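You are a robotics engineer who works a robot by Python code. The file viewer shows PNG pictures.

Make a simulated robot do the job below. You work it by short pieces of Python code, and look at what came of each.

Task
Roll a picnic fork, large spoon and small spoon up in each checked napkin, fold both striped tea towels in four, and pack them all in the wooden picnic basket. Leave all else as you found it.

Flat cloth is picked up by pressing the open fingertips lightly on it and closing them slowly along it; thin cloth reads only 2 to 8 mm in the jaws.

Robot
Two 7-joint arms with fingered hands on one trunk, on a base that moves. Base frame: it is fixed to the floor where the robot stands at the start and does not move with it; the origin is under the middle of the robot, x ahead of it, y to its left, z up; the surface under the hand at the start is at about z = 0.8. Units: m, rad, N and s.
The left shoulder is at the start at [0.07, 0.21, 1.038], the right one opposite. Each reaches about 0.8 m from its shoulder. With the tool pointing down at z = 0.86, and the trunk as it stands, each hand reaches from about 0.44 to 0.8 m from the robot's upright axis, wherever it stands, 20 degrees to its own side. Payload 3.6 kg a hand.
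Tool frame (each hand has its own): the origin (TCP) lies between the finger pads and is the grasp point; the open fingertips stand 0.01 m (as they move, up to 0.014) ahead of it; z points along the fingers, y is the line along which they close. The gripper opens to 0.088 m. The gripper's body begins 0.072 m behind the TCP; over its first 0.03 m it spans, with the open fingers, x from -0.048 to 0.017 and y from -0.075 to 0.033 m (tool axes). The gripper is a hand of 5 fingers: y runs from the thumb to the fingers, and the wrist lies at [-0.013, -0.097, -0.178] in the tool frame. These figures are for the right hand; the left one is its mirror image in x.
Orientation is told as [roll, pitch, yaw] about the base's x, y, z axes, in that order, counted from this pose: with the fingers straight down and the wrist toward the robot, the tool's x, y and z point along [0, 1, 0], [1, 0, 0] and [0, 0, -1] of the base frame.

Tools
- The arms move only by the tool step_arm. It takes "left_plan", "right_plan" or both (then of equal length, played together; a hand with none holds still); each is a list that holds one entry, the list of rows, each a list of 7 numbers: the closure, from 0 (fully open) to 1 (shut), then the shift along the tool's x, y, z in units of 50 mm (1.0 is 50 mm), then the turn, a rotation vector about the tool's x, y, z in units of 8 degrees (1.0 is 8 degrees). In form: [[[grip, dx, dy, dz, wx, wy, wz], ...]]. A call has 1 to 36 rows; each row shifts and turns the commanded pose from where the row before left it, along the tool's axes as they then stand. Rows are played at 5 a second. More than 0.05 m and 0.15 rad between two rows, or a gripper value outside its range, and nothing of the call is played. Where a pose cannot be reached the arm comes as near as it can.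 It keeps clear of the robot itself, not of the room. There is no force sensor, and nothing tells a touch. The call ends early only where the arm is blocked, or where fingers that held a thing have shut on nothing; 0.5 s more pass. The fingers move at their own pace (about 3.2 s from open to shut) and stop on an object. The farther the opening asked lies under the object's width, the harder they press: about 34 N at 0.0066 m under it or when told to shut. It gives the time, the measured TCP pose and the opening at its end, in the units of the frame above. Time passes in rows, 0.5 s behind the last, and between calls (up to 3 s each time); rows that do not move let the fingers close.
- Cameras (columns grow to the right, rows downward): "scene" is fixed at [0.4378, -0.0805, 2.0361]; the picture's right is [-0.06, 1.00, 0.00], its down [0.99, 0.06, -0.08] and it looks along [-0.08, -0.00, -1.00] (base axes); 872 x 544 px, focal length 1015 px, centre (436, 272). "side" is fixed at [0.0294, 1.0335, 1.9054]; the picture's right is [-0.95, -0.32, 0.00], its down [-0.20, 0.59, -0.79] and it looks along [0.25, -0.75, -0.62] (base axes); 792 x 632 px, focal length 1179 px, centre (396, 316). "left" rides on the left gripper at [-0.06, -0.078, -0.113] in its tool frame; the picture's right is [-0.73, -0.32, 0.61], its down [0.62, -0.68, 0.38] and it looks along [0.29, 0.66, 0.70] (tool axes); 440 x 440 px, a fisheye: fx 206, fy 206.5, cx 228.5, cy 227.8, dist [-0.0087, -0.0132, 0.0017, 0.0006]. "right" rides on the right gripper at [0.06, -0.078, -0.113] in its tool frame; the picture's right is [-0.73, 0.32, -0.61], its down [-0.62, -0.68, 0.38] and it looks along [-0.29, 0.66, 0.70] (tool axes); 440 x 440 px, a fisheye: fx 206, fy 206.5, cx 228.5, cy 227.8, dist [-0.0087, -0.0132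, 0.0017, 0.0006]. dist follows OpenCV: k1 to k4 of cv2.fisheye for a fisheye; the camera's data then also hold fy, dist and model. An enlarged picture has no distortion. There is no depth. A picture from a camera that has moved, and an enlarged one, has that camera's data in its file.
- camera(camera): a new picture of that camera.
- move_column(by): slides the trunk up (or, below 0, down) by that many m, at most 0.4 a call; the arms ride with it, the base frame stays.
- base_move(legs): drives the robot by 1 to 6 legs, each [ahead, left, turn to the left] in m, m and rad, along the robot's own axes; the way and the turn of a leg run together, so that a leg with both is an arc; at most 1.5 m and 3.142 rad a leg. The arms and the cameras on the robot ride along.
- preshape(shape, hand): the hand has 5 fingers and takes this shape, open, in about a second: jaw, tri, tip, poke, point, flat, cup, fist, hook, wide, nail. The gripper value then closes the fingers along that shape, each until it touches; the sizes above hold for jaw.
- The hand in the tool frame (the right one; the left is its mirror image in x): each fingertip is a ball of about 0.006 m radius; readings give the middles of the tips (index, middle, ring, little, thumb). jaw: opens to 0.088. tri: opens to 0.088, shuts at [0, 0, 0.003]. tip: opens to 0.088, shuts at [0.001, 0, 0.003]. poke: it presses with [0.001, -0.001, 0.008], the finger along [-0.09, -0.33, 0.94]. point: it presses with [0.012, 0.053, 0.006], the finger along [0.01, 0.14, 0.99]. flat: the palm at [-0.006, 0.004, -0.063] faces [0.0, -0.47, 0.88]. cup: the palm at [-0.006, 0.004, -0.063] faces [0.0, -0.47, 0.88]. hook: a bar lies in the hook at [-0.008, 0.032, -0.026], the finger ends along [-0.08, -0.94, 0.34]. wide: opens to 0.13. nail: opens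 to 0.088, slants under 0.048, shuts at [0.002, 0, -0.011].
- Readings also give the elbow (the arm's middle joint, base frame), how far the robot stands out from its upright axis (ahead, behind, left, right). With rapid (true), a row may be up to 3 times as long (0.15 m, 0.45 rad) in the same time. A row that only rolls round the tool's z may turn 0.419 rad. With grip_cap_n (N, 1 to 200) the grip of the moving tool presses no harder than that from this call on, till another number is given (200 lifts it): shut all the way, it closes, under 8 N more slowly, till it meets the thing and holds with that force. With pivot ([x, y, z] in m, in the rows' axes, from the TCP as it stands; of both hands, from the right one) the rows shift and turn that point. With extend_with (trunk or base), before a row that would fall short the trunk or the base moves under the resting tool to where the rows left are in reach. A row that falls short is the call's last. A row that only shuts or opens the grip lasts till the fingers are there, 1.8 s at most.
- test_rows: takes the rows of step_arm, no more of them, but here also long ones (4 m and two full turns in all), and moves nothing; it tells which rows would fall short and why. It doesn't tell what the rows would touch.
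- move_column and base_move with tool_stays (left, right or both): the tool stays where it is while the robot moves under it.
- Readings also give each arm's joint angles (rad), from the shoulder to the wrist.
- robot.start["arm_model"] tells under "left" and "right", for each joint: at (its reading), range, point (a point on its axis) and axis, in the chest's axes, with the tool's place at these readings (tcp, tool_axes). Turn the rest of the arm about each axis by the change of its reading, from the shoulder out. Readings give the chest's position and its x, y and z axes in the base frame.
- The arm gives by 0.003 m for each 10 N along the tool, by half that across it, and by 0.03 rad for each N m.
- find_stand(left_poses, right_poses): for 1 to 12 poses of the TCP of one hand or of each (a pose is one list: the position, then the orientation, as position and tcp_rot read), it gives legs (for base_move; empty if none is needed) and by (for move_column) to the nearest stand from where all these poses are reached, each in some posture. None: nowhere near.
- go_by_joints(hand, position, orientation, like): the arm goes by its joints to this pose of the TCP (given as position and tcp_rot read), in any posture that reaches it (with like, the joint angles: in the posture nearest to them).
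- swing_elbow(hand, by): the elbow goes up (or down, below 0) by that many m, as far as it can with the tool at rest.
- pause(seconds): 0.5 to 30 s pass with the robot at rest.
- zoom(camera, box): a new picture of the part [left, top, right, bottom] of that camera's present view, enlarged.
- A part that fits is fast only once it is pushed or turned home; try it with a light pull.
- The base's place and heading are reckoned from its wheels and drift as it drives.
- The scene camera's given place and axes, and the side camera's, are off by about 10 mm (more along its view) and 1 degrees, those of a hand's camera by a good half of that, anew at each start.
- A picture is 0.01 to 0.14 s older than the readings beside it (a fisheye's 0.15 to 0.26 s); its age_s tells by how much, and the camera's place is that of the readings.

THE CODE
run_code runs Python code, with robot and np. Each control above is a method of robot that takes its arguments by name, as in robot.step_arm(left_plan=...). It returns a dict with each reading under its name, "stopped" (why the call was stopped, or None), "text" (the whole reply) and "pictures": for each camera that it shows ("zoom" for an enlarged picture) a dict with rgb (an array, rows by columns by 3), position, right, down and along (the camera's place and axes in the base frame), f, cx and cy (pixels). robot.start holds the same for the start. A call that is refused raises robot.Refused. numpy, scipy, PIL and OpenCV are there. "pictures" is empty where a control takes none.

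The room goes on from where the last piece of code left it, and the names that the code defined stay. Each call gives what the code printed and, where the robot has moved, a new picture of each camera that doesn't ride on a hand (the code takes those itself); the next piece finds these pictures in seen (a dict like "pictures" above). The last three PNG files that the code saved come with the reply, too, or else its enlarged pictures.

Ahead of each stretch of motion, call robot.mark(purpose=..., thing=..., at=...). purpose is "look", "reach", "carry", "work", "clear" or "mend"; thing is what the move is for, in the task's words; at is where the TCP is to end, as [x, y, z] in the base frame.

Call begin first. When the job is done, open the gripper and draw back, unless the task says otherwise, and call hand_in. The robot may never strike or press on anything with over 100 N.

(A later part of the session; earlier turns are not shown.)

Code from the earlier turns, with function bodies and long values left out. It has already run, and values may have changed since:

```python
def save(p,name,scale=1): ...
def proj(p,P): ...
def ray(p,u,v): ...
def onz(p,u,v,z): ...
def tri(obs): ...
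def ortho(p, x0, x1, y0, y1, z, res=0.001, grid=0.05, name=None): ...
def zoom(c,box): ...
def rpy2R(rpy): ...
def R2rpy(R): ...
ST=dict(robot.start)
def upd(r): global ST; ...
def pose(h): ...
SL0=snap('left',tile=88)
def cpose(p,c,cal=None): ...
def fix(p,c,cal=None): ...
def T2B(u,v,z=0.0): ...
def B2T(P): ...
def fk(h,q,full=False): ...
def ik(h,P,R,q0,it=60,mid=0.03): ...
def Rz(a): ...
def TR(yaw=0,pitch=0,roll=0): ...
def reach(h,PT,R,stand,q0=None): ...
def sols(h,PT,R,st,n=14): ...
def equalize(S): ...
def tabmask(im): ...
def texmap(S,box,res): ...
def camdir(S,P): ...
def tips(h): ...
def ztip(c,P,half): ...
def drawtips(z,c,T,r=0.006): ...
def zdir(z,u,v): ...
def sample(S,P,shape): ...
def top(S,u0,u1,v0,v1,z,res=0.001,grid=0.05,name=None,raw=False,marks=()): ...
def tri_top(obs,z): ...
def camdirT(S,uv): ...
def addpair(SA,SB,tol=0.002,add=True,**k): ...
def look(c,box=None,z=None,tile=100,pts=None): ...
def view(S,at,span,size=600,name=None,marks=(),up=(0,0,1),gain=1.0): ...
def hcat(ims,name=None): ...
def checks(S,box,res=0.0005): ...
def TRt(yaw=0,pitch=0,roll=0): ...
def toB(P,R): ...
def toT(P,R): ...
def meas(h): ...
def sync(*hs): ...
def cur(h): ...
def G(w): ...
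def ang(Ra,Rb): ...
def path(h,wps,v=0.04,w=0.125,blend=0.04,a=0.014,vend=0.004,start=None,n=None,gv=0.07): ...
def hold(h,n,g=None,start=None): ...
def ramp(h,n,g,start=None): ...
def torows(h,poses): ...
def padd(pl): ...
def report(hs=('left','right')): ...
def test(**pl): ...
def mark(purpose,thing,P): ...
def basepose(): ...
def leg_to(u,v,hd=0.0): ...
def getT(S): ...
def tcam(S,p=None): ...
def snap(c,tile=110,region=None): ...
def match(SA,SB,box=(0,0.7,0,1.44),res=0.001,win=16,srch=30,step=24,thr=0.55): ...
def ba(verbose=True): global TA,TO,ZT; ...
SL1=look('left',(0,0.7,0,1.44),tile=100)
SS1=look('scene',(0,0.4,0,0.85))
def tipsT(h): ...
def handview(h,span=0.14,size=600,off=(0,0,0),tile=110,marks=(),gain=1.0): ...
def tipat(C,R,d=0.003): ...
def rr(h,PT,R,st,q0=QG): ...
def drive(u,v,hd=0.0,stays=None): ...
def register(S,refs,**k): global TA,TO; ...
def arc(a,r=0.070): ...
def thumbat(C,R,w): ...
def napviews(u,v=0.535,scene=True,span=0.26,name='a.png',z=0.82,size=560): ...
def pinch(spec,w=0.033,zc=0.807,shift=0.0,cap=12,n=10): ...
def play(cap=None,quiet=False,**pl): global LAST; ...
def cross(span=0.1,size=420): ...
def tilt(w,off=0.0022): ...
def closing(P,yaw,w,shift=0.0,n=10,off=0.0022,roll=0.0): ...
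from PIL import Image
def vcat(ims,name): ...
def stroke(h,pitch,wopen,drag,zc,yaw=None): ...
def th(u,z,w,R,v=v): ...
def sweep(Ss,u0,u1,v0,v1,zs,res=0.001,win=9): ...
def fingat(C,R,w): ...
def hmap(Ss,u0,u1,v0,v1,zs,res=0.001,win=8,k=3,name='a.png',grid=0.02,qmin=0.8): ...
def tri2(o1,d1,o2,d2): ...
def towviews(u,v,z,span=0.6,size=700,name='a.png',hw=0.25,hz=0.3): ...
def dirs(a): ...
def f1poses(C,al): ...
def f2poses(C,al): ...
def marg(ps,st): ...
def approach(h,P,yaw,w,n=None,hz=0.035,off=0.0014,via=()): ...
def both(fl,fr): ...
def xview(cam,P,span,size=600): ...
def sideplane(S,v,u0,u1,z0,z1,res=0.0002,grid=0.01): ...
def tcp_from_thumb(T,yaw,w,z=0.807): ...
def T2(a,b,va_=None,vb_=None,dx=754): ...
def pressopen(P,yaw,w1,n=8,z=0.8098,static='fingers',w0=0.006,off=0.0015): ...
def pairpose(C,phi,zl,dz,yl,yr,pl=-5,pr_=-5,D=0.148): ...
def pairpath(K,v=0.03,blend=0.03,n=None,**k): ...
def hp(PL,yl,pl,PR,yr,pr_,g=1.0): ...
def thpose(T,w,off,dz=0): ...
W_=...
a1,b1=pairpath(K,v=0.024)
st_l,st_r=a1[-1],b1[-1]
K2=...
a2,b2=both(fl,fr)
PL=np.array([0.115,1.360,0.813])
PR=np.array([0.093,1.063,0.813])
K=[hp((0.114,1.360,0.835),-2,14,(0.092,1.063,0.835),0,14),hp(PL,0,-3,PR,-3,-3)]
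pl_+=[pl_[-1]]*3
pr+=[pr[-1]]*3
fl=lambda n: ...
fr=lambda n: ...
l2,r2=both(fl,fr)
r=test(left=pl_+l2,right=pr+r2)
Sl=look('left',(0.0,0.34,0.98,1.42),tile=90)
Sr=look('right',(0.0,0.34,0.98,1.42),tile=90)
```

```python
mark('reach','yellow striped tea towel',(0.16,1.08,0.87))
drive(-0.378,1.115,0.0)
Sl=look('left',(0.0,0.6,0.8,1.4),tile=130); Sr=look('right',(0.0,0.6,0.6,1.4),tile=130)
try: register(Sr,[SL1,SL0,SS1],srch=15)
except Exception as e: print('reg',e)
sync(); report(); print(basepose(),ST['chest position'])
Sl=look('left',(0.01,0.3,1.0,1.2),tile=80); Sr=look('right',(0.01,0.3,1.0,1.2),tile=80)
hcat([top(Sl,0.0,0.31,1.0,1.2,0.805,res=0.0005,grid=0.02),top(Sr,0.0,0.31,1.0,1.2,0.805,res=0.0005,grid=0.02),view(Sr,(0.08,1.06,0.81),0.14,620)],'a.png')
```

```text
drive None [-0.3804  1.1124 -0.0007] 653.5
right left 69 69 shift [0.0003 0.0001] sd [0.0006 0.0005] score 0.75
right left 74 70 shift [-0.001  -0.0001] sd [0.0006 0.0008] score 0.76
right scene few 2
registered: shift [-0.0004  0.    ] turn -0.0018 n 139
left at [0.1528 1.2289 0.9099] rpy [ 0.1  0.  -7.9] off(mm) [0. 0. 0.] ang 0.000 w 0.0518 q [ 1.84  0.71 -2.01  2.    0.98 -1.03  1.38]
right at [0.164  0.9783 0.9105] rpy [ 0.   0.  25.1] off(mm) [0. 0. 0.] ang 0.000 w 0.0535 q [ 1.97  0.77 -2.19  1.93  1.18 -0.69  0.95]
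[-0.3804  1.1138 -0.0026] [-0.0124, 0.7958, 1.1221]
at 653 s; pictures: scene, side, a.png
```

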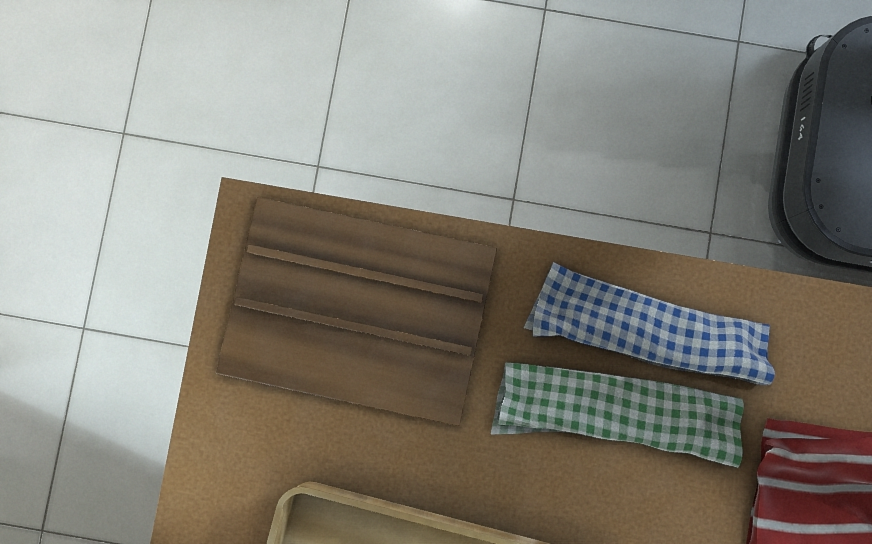

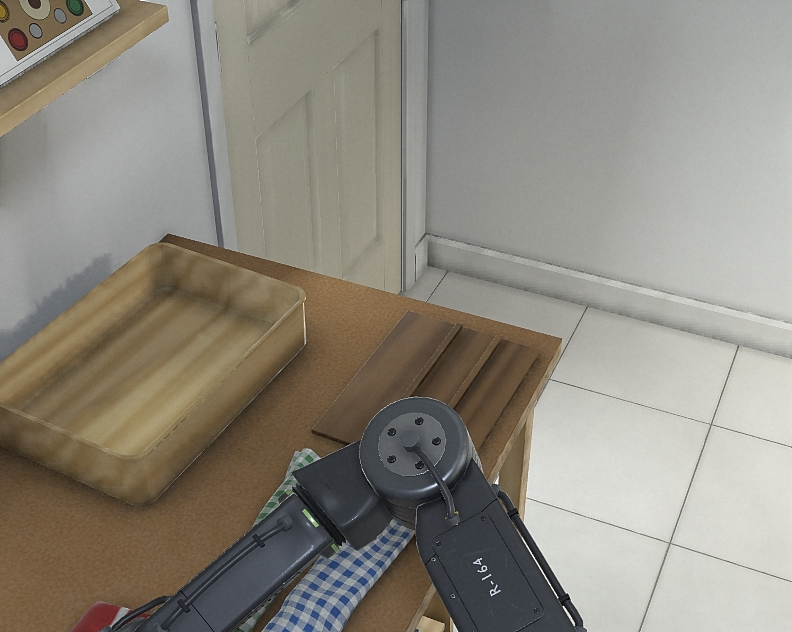

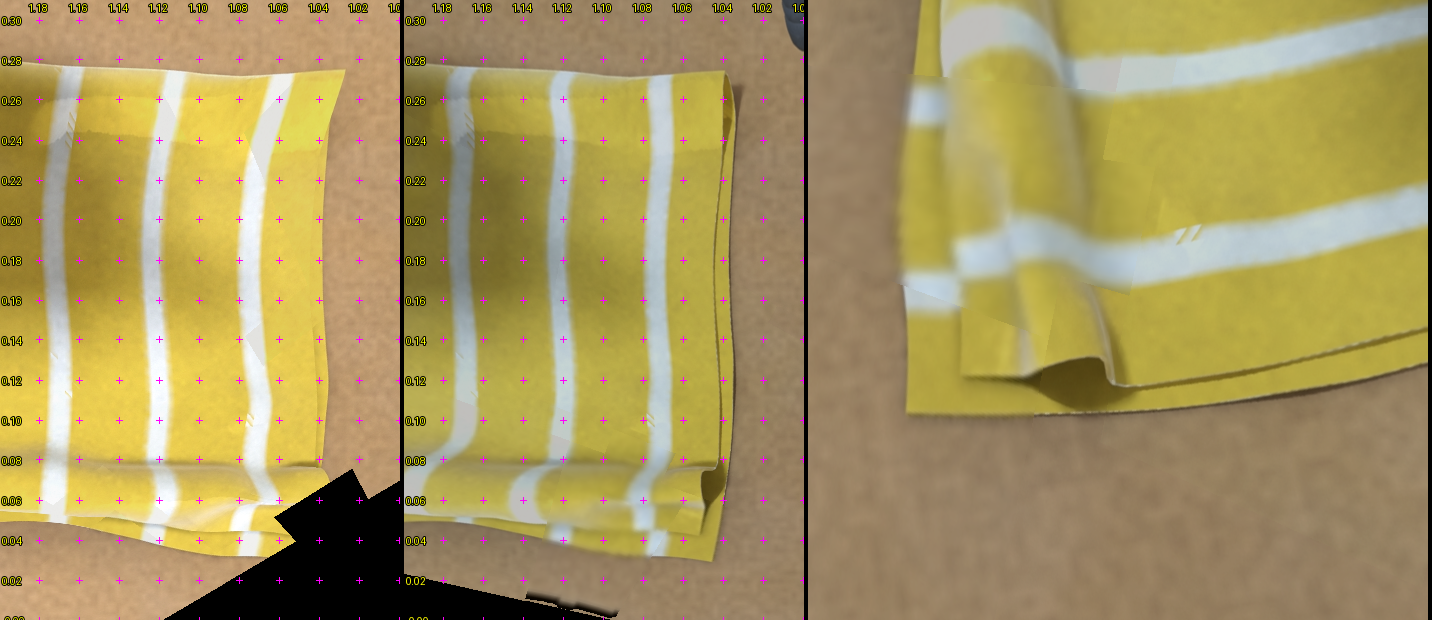

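```python
WL,WR=0.050,0.054; YL,YR=-2,96
PL=tcp_from_thumb((0.048,1.068),YL,WL,0.8078); PR=tcp_from_thumb((0.245,1.056),YR,WR,0.8078)
print(PL,PR)
fl=lambda n:approach('left',PL,YL,WL,n,hz=0.04,off=0.0015,via=[((0.085,1.14,0.895),TRt(-5,0),G(WL))])
fr=lambda n:approach('right',PR,YR,WR,n,hz=0.05,off=0.0015,via=[((0.235,1.05,0.90),TRt(75,0),G(WR))])
al,ar=both(fl,fr)
cl=closing(PL,YL,WL,shift=0.021,n=12,off=0.0015); cr=closing(PR,YR,WR,shift=0.022,n=12,off=0.0015)
r=test(left=al+cl,right=ar+cr)
if 'every row' in r['text']:
    mark('reach','yellow striped tea towel',(0.17,1.09,0.808))
    try: play(left=al+cl,right=ar+cr,cap=14)
    except RuntimeError: pass
    vl,_=handview('left',span=0.14,size=600); vr,_=handview('right',span=0.14,size=600)
    hcat([vl,vr],'a.png'); print(tipsT('left').round(4),tipsT('right').round(4))
```

```text
[0.079  1.0669 0.8078] [0.2416 1.0888 0.8078]
test n=31: every row is in reach
left fingertips at the last pose, as now bent (base frame): [[0.485, 0.686, 0.807], [0.487, 0.699, 0.807], [0.489, 0.713, 0.81], [0.491, 0.725, 0.82], [0.422, 0.7, 0.802]]
right fingertips at the last pose, as now bent (base frame): [[0.594, 0.757, 0.806], [0.608, 0.756, 0.806], [0.622, 0.757, 0.81], [0.635, 0.758, 0.82], [0.598, 0.69, 0.802]]
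left at [0.0985 1.0647 0.8102] rpy [-0.1 -4.4 -2.3] off(mm) [-1.5 -1.5  2.4] ang 0.006 w 0.0104 q [ 1.68  0.09 -2.14  1.84  0.75 -1.23  2.06]
right at [0.2405 1.11   0.8092] rpy [ 0.1 -4.3 95.9] off(mm) [ 1.3 -0.7  1.4] ang 0.002 w 0.0137 q [ 1.33  0.06 -1.57  0.45  2.22 -1.21 -1.49]
[[0.1089 1.0592 0.8079]
 [0.1105 1.0735 0.8081]
 [0.107  1.0881 0.8104]
 [0.1083 1.1006 0.8203]
 [0.096  1.0638 0.8101]] [[0.2341 1.1218 0.8082]
 [0.2482 1.1224 0.8077]
 [0.2627 1.1219 0.8086]
 [0.2752 1.1239 0.8198]
 [0.2387 1.1074 0.8099]]
at 660 s; pictures: scene, side, a.png
```

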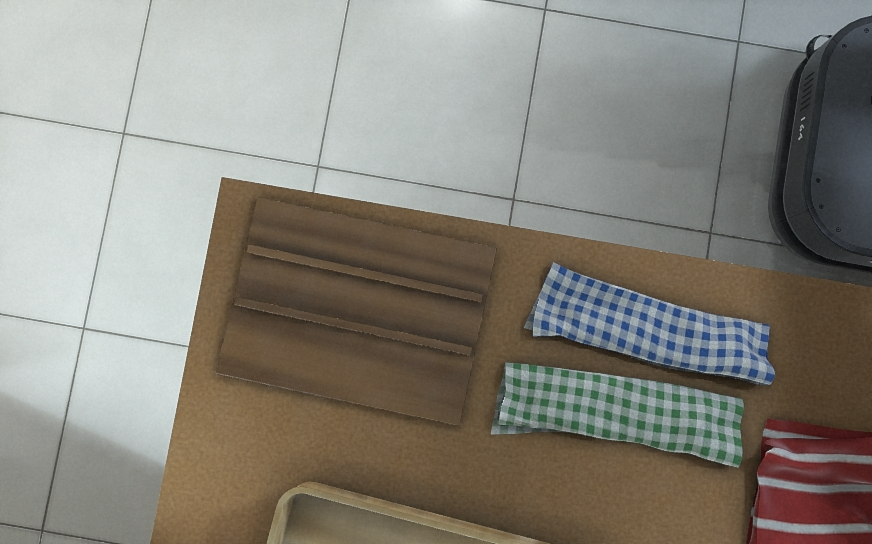

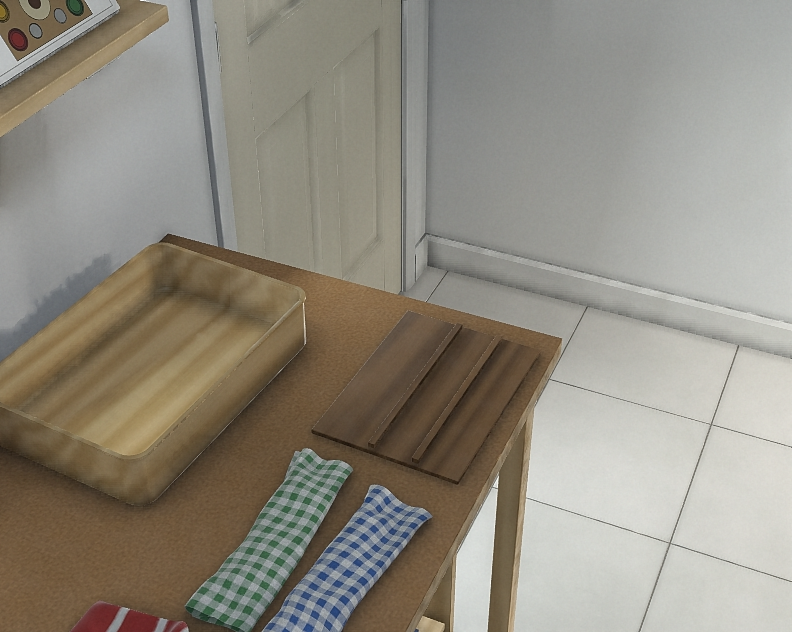

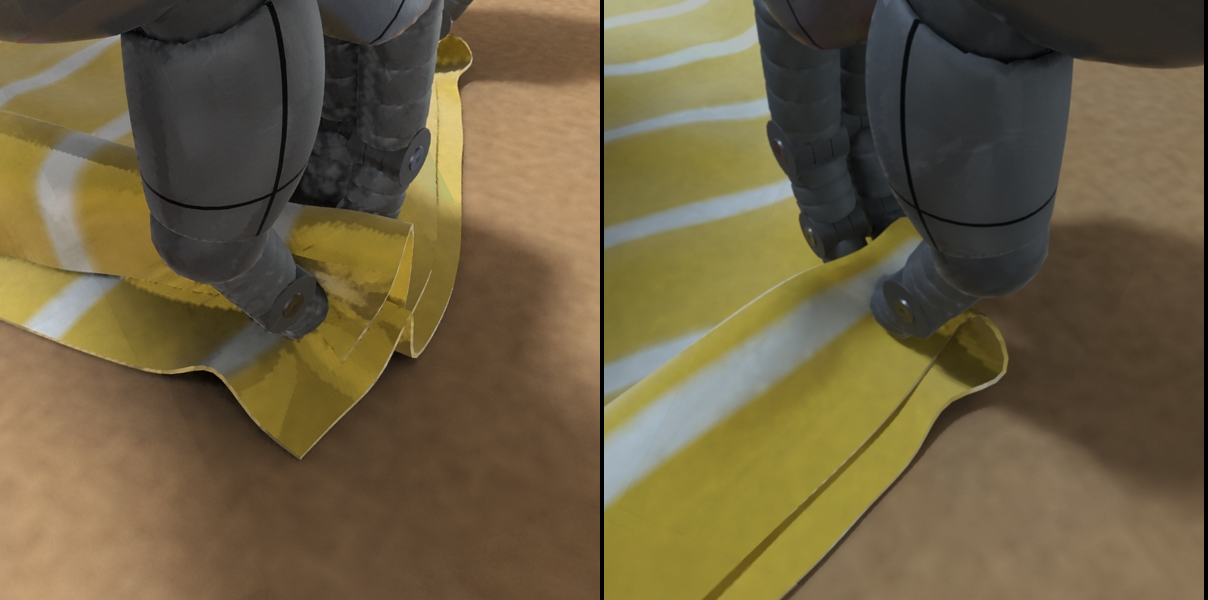

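```python
mark('work','yellow striped tea towel',(0.08,1.13,1.11))
fl=lambda n: path('left',[((0.098,1.07,0.835),TRt(-3,-4),1.0,0.01),((0.094,1.112,0.92),TRt(-10,-4),1.0,0.025)],n=n,vend=0.01)
fr=lambda n: path('right',[((0.239,1.111,0.825),TRt(95,-4),1.0,0.008),((0.237,1.122,0.888),TRt(87,-4),1.0,0.02)],n=n,vend=0.01)
pl_,pr=both(fl,fr)
r=test(left=pl_,right=pr)
if 'every row' in r['text']:
    try: play(left=pl_,right=pr,cap=14)
    except RuntimeError: pass
vl,_=handview('left',span=0.26,size=650,off=(0.02,0,-0.03)); vr,_=handview('right',span=0.26,size=650,off=(-0.03,0,-0.02))
hcat([vl,vr],'a.png')
```

```text
test n=8: every row is in reach
left fingertips at the last pose, as now bent (base frame): [[0.462, 0.734, 0.917], [0.467, 0.747, 0.917], [0.468, 0.762, 0.919], [0.471, 0.773, 0.93], [0.451, 0.741, 0.92]]
right fingertips at the last pose, as now bent (base frame): [[0.594, 0.748, 0.887], [0.608, 0.745, 0.887], [0.622, 0.742, 0.887], [0.634, 0.74, 0.899], [0.595, 0.733, 0.889]]
left at [0.0942 1.1113 0.9199] rpy [ 0.  -3.9 -9.9] off(mm) [ 0.2 -0.7 -0.1] ang 0.002 w 0.0081 q [ 1.96  0.34 -2.06  2.1   0.93 -1.14  1.82]
right at [0.2378 1.121  0.8869] rpy [ 0.1 -4.  86.9] off(mm) [ 0.8 -1.  -1.1] ang 0.003 w 0.0064 q [ 1.5   0.25 -1.66  0.91  2.2  -1.02 -1.07]
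at 662 s; pictures: scene, side, a.png
```

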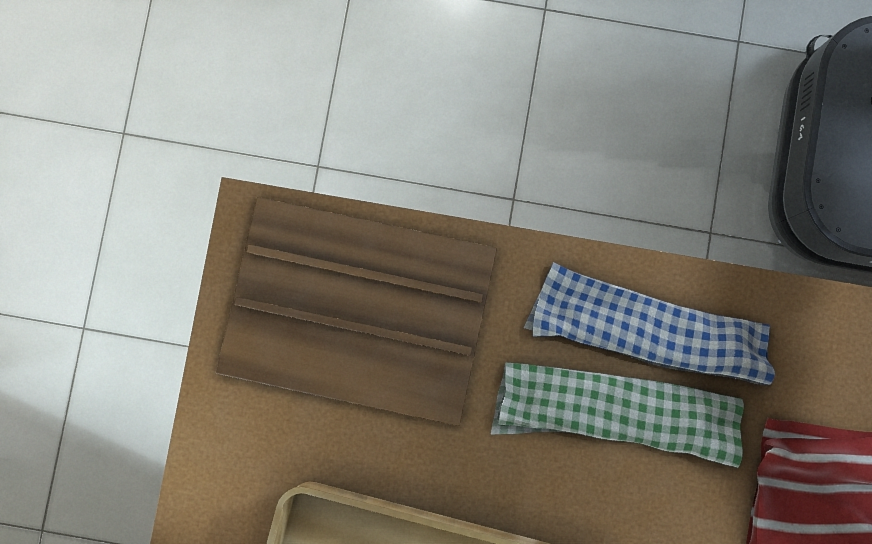

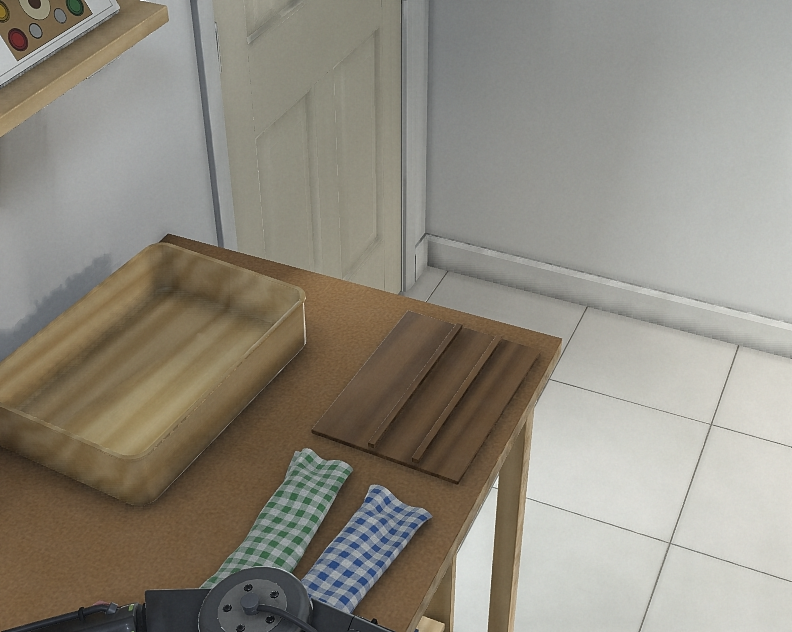

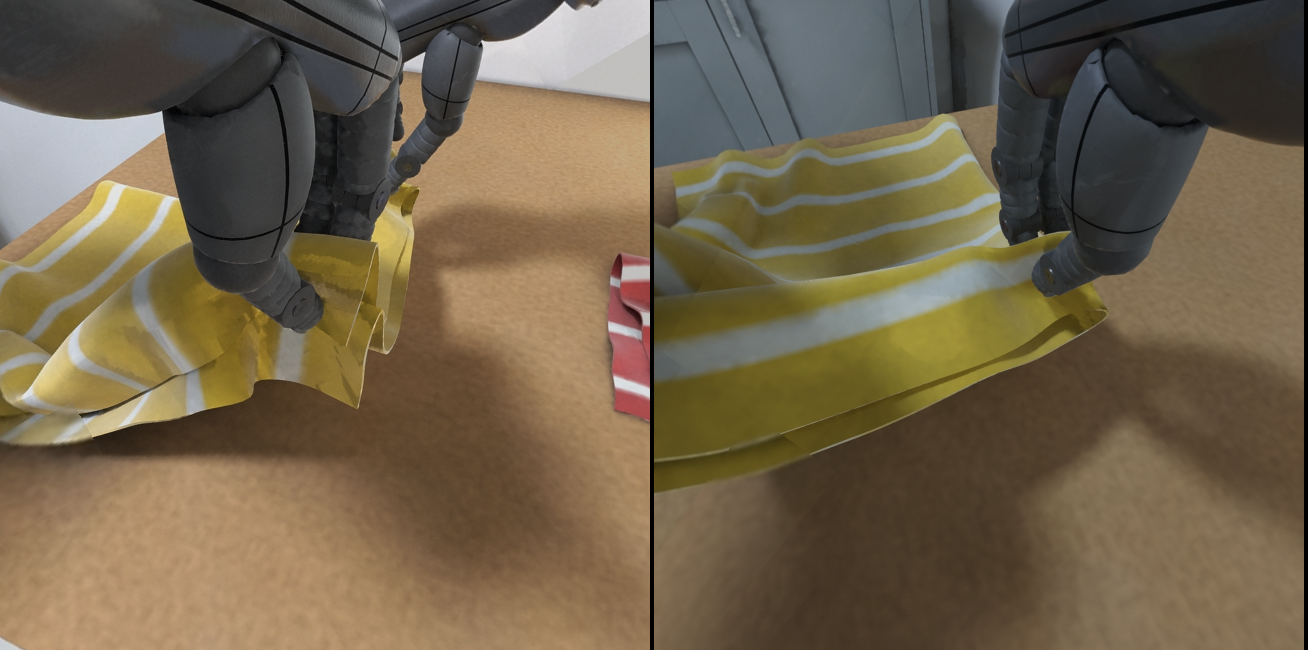

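```python
K=[pairpose((0.162,1.17),-5,1.06,0.035,-15,80,D=0.146),pairpose((0.15,1.178),-25,1.145,0.033,-30,65,D=0.146),pairpose((0.11,1.162),-58,1.162,0.032,-55,42,D=0.146),pairpose((0.055,1.143),-90,1.158,0.03,-74,22,pl=-8,pr_=-10,D=0.146)]
pl_,pr=pairpath(K,v=0.028)
r=test(left=pl_,right=pr)
if 'every row' in r['text']:
    try: play(left=pl_,right=pr,cap=14)
    except RuntimeError: pass
Image.new('RGB',(8,8)).save('a.png')
```

```text
test n=20: every row is in reach
left fingertips at the last pose, as now bent (base frame): [[0.423, 0.837, 1.156], [0.437, 0.84, 1.156], [0.45, 0.846, 1.158], [0.462, 0.85, 1.169], [0.425, 0.851, 1.158]]
right fingertips at the last pose, as now bent (base frame): [[0.421, 0.713, 1.126], [0.423, 0.698, 1.127], [0.423, 0.683, 1.128], [0.425, 0.671, 1.139], [0.408, 0.705, 1.127]]
left at [0.0552 1.2163 1.1579] rpy [ -0.2  -7.9 -74.2] off(mm) [ 0.2  0.3 -0.1] ang 0.005 w 0.0078 q [ 2.12  0.94 -1.59  1.91  2.24 -1.1  -0.29]
right at [0.0558 1.0703 1.1282] rpy [  0.  -10.   21.9] off(mm) [0.8 0.3 0.2] ang 0.003 w 0.0064 q [ 2.6   0.64 -2.05  2.23  1.54 -0.91  1.27]
at 667 s; pictures: scene, side, a.png
```

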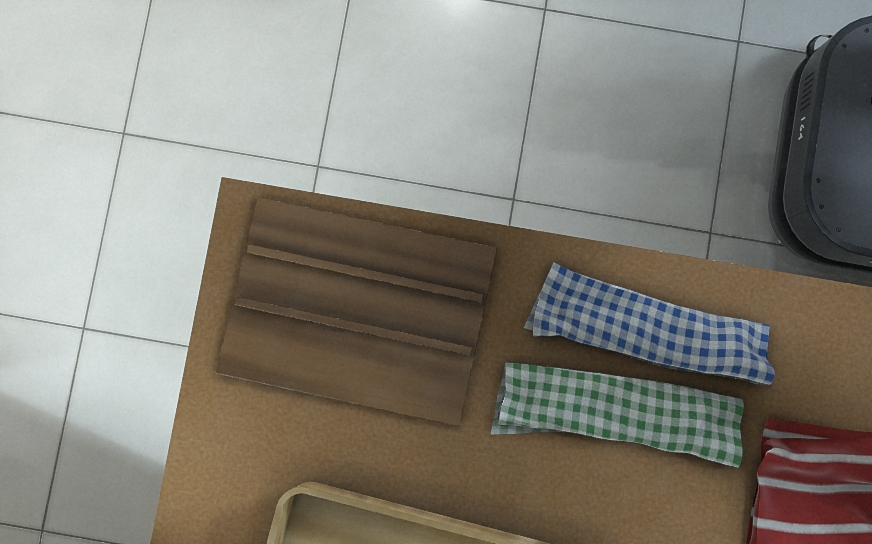

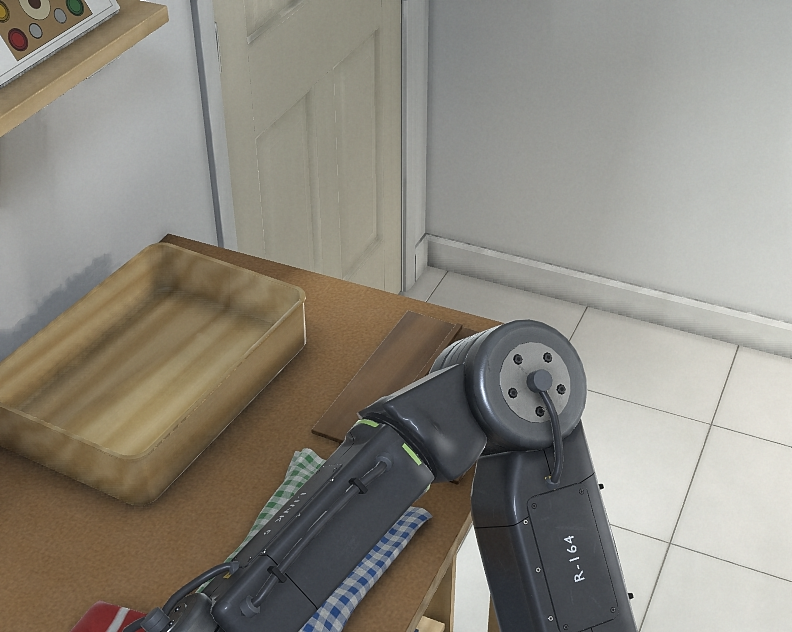

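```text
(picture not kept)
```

```python
Sl=look('left',(0.0,0.12,1.0,1.32),z=[0.8,0.9,1.0,1.1],tile=100); Sr=look('right',(0.0,0.12,1.0,1.32),z=[0.8,0.9,1.0,1.1],tile=100)
va=view(Sl,(0.055,1.17,0.93),0.46,750); vb=view(Sr,(0.055,1.17,0.93),0.46,750)
hcat([va,vb],'a.png')
```

```text
at 669 s; pictures: a.png
```

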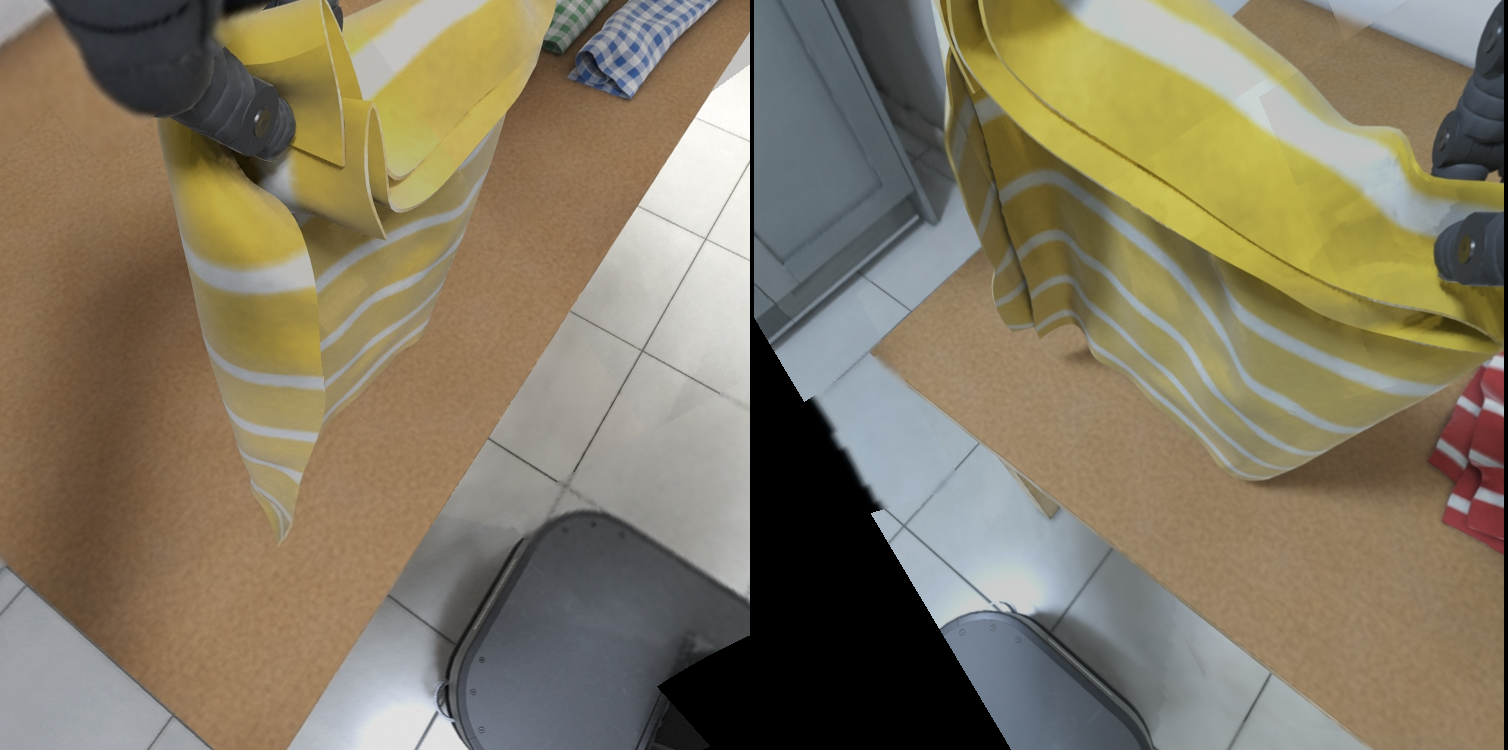

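```python
mark('work','yellow striped tea towel',(0.3,1.143,0.94))
K=[hp((0.062,1.217,1.14),-98,-4,(0.062,1.069,1.115),18,-8),hp((0.175,1.217,1.072),-98,-4,(0.175,1.069,1.048),18,-8)]
pl_,pr=pairpath(K,v=0.016,blend=0.012)
r=test(left=pl_,right=pr)
if 'every row' in r['text']:
    try: play(left=pl_,right=pr,cap=14)
    except RuntimeError: pass
Sl=look('left',(0.03,0.25,1.0,1.32),z=[0.8,0.9],tile=90); Sr=look('right',(0.03,0.25,1.0,1.32),z=[0.8,0.9],tile=90)
hcat([top(Sl,0.0,0.3,0.98,1.34,0.804,res=0.0006),top(Sr,0.0,0.3,0.98,1.34,0.804,res=0.0006)],'a.png')
hcat([view(Sl,(0.14,1.19,0.87),0.36,650),view(Sr,(0.14,1.17,0.87),0.36,650)],'b.png')
```

```text
test n=16: every row is in reach
left fingertips at the last pose, as now bent (base frame): [[0.538, 0.827, 1.07], [0.551, 0.825, 1.07], [0.566, 0.825, 1.071], [0.578, 0.822, 1.082], [0.544, 0.84, 1.072]]
right fingertips at the last pose, as now bent (base frame): [[0.541, 0.699, 1.046], [0.541, 0.683, 1.046], [0.541, 0.669, 1.049], [0.543, 0.656, 1.059], [0.528, 0.691, 1.048]]
left at [0.1748 1.2171 1.0721] rpy [  0.   -3.8 -98. ] off(mm) [-0.2  0.1  0.1] ang 0.004 w 0.0078 q [ 1.84  0.6  -1.63  1.24  2.37 -1.37 -1.07]
right at [0.1759 1.07   1.0479] rpy [ 0.  -8.  17.8] off(mm) [ 0.9  1.  -0.1] ang 0.003 w 0.0064 q [ 2.3   0.49 -2.18  1.89  1.34 -0.78  1.25]
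at 674 s; pictures: scene, side, a.png, b.png
```

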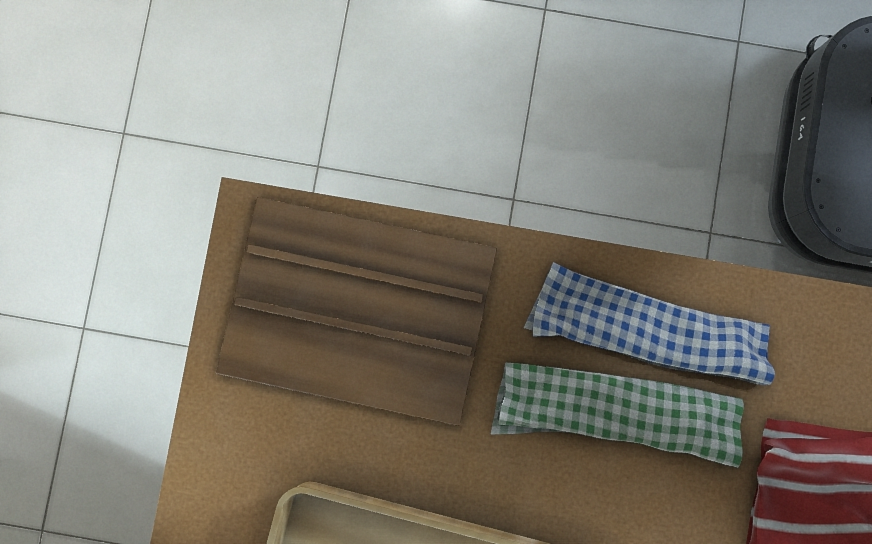

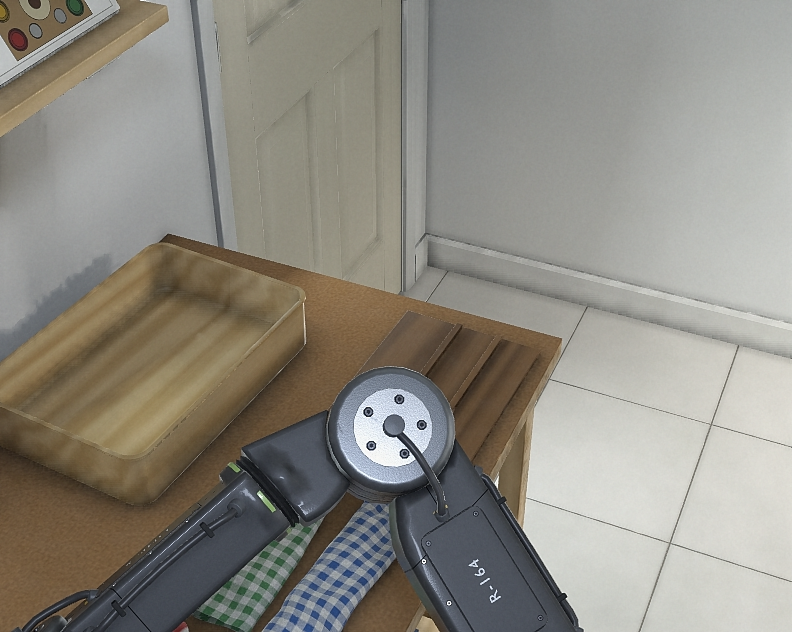

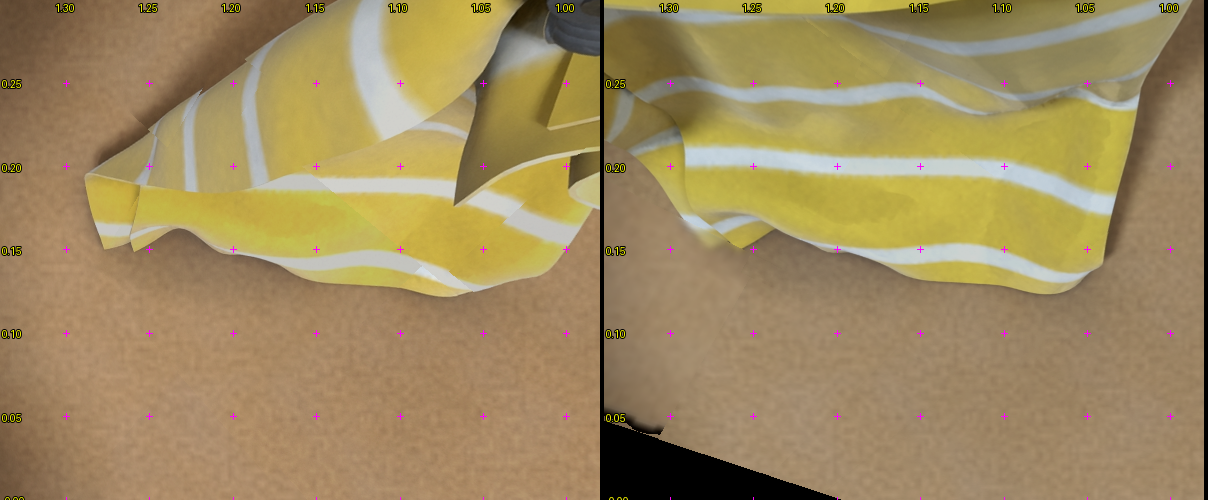

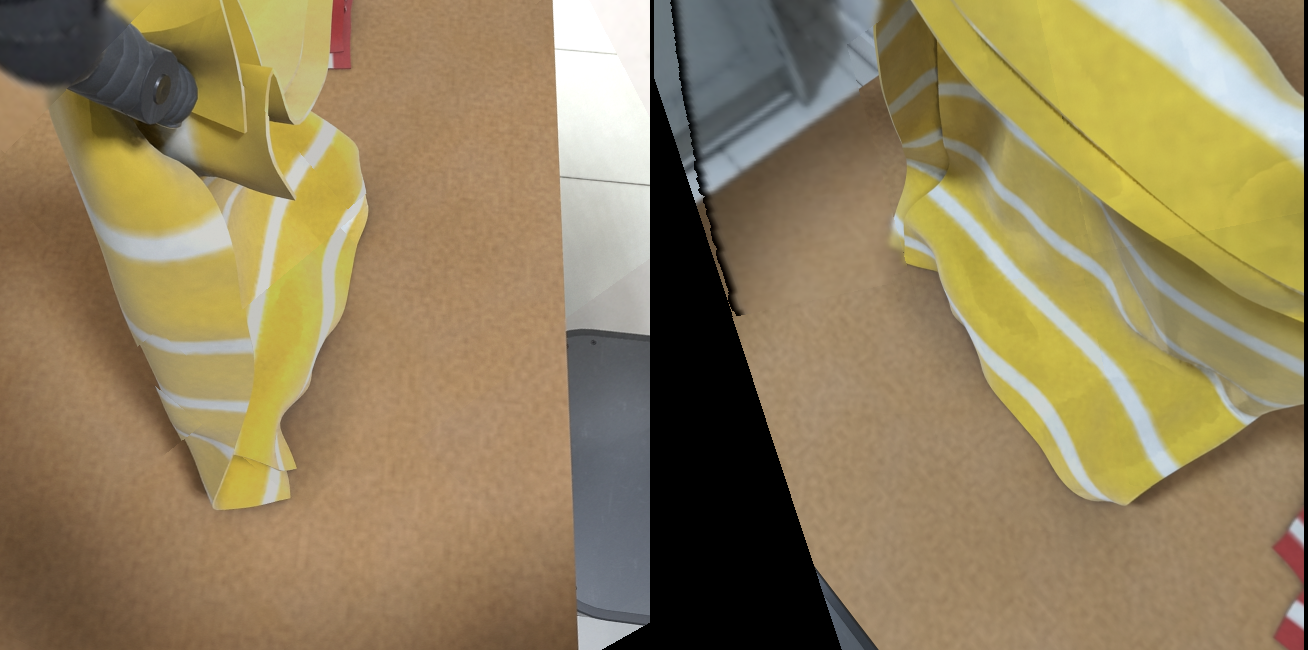

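```python
K=[hp((0.255,1.219,1.005),-90,-8,(0.255,1.071,0.98),18,-10),hp((0.33,1.219,0.948),-70,-18,(0.328,1.071,0.922),20,-15)]
pl_,pr=pairpath(K,v=0.018,blend=0.03)
r=test(left=pl_,right=pr)
if 'every row' in r['text']:
    try: play(left=pl_,right=pr,cap=14)
    except RuntimeError: pass
Sl=look('left',(0.1,0.38,1.0,1.32),z=[0.8,0.9],tile=90); Sr=look('right',(0.1,0.38,1.0,1.32),z=[0.8,0.9],tile=90)
hcat([top(Sl,0.08,0.42,0.98,1.34,0.804,res=0.0006),top(Sr,0.08,0.42,0.98,1.34,0.804,res=0.0006)],'a.png')
hcat([view(Sl,(0.27,1.19,0.85),0.36,650),view(Sr,(0.27,1.17,0.85),0.36,650)],'b.png')
```

```text
test n=15: every row is in reach
left fingertips at the last pose, as now bent (base frame): [[0.698, 0.811, 0.949], [0.71, 0.815, 0.948], [0.723, 0.822, 0.95], [0.735, 0.828, 0.96], [0.697, 0.824, 0.947]]
right fingertips at the last pose, as now bent (base frame): [[0.693, 0.684, 0.921], [0.694, 0.669, 0.921], [0.694, 0.655, 0.923], [0.695, 0.642, 0.933], [0.68, 0.676, 0.921]]
left at [0.3323 1.2196 0.9477] rpy [ -0.3 -17.9 -70.2] off(mm) [ 2.3  0.6 -0.3] ang 0.007 w 0.0078 q [ 1.5   0.2  -1.48  0.29  2.4  -1.19 -1.34]
right at [0.3294 1.0714 0.9215] rpy [ -0.2 -15.   20.1] off(mm) [ 1.4  0.4 -0.5] ang 0.003 w 0.0064 q [ 1.78  0.32 -2.12  1.25  1.08 -0.48  1.08]
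at 677 s; pictures: scene, side, a.png, b.png
```

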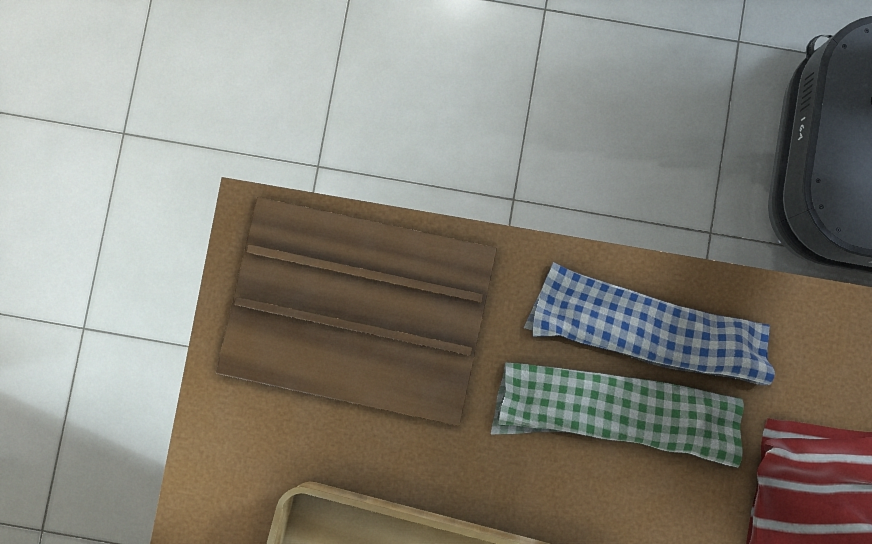

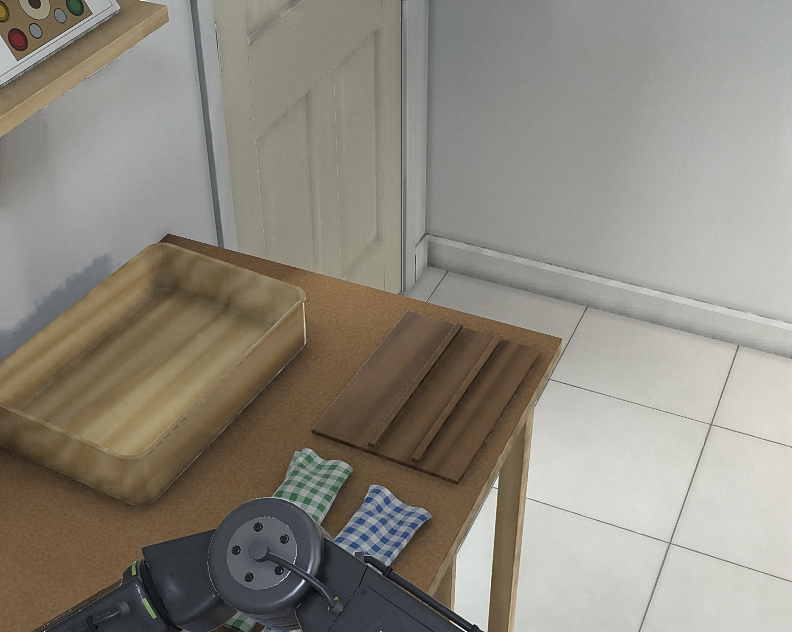

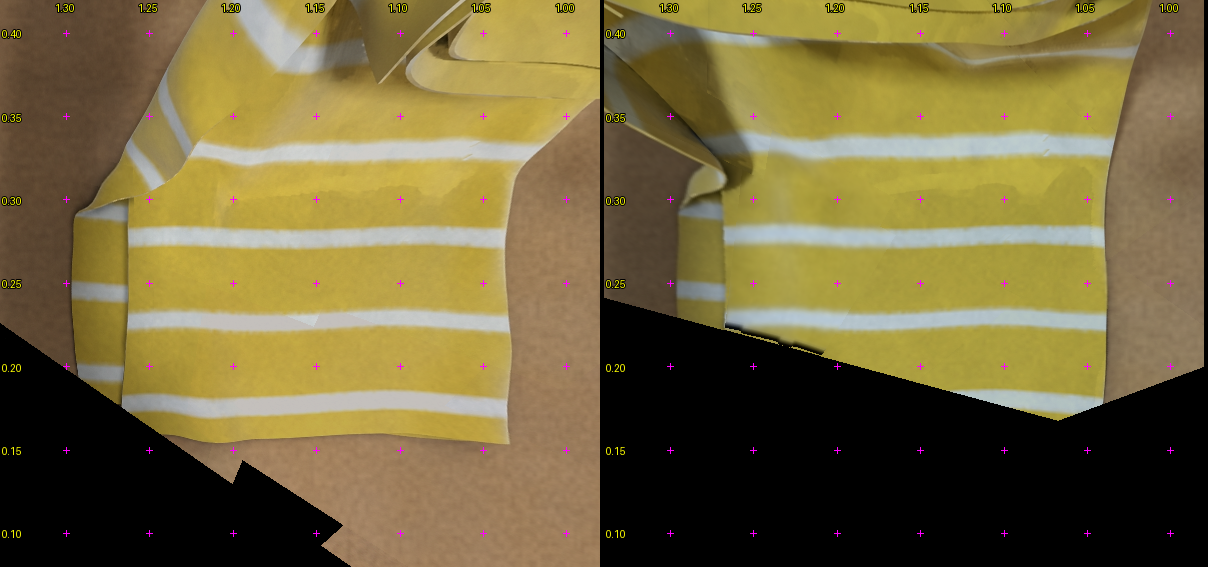

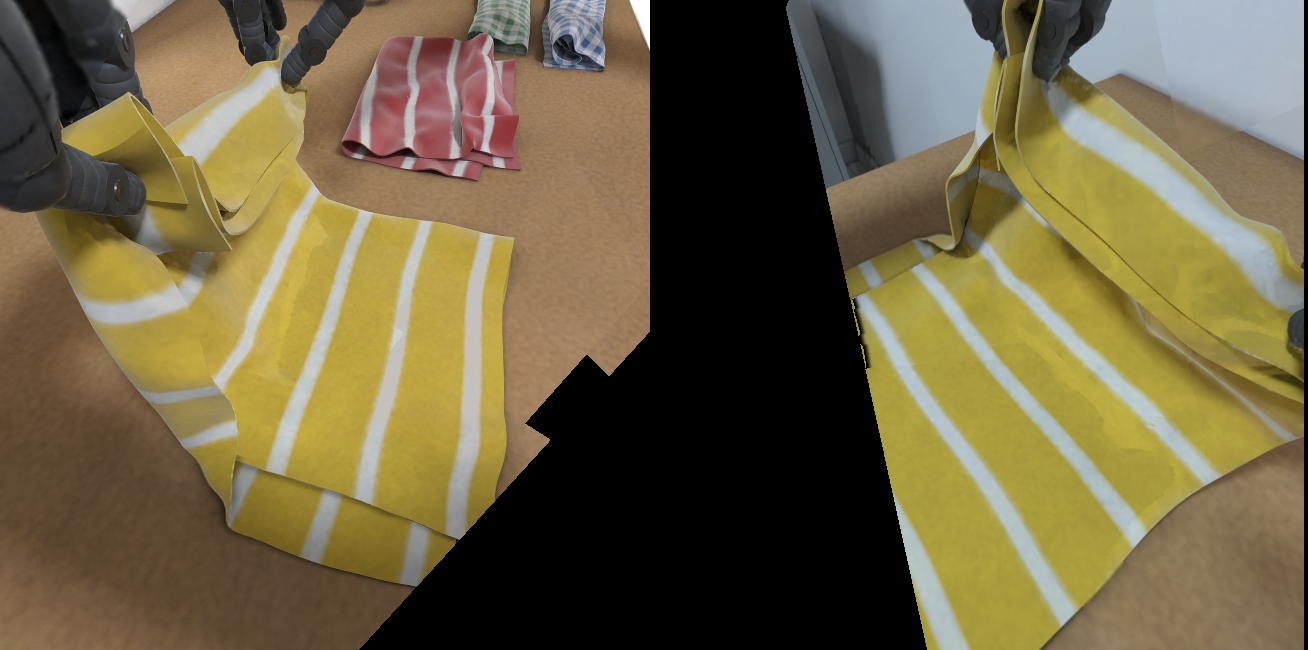

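```python
mark('work','yellow striped tea towel',(0.205,1.138,0.82))
K=[hp((0.315,1.219,0.938),-74,-14,(0.318,1.070,0.910),20,-12),hp((0.255,1.216,0.905),-82,-4,(0.275,1.067,0.884),17,0),hp((0.198,1.213,0.857),-88,0,(0.236,1.064,0.85),14,12)]
pl_,pr=pairpath(K,v=0.02,blend=0.02)
r=test(left=pl_,right=pr)
if 'every row' in r['text']:
    try: play(left=pl_,right=pr,cap=14)
    except RuntimeError: pass
Sl=look('left',(0.1,0.38,1.0,1.32),tile=90); Sr=look('right',(0.1,0.38,1.0,1.32),tile=90)
hcat([top(Sl,0.08,0.42,0.98,1.34,0.804,res=0.0006),top(Sr,0.08,0.42,0.98,1.34,0.804,res=0.0006)],'a.png')
hcat([view(Sl,(0.22,1.2,0.83),0.3,650),view(Sr,(0.23,1.13,0.83),0.3,650)],'b.png')
```

```text
test n=12: every row is in reach
left fingertips at the last pose, as now bent (base frame): [[0.563, 0.821, 0.854], [0.575, 0.82, 0.854], [0.59, 0.822, 0.857], [0.603, 0.821, 0.867], [0.565, 0.833, 0.857]]
right fingertips at the last pose, as now bent (base frame): [[0.6, 0.686, 0.843], [0.6, 0.671, 0.845], [0.599, 0.656, 0.849], [0.604, 0.644, 0.858], [0.588, 0.679, 0.85]]
left at [0.1978 1.2138 0.8569] rpy [ -0.1   0.1 -87.8] off(mm) [-0.2  0.8 -0.1] ang 0.005 w 0.0076 q [ 1.52  0.57 -1.77  1.26  2.17 -0.96 -1.09]
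right at [0.2373 1.0647 0.8493] rpy [-0.1 12.1 14.1] off(mm) [ 1.3  0.7 -0.7] ang 0.003 w 0.0062 q [ 1.75  0.27 -2.14  1.3   1.54 -0.81  0.86]
at 681 s; pictures: scene, side, a.png, b.png
```

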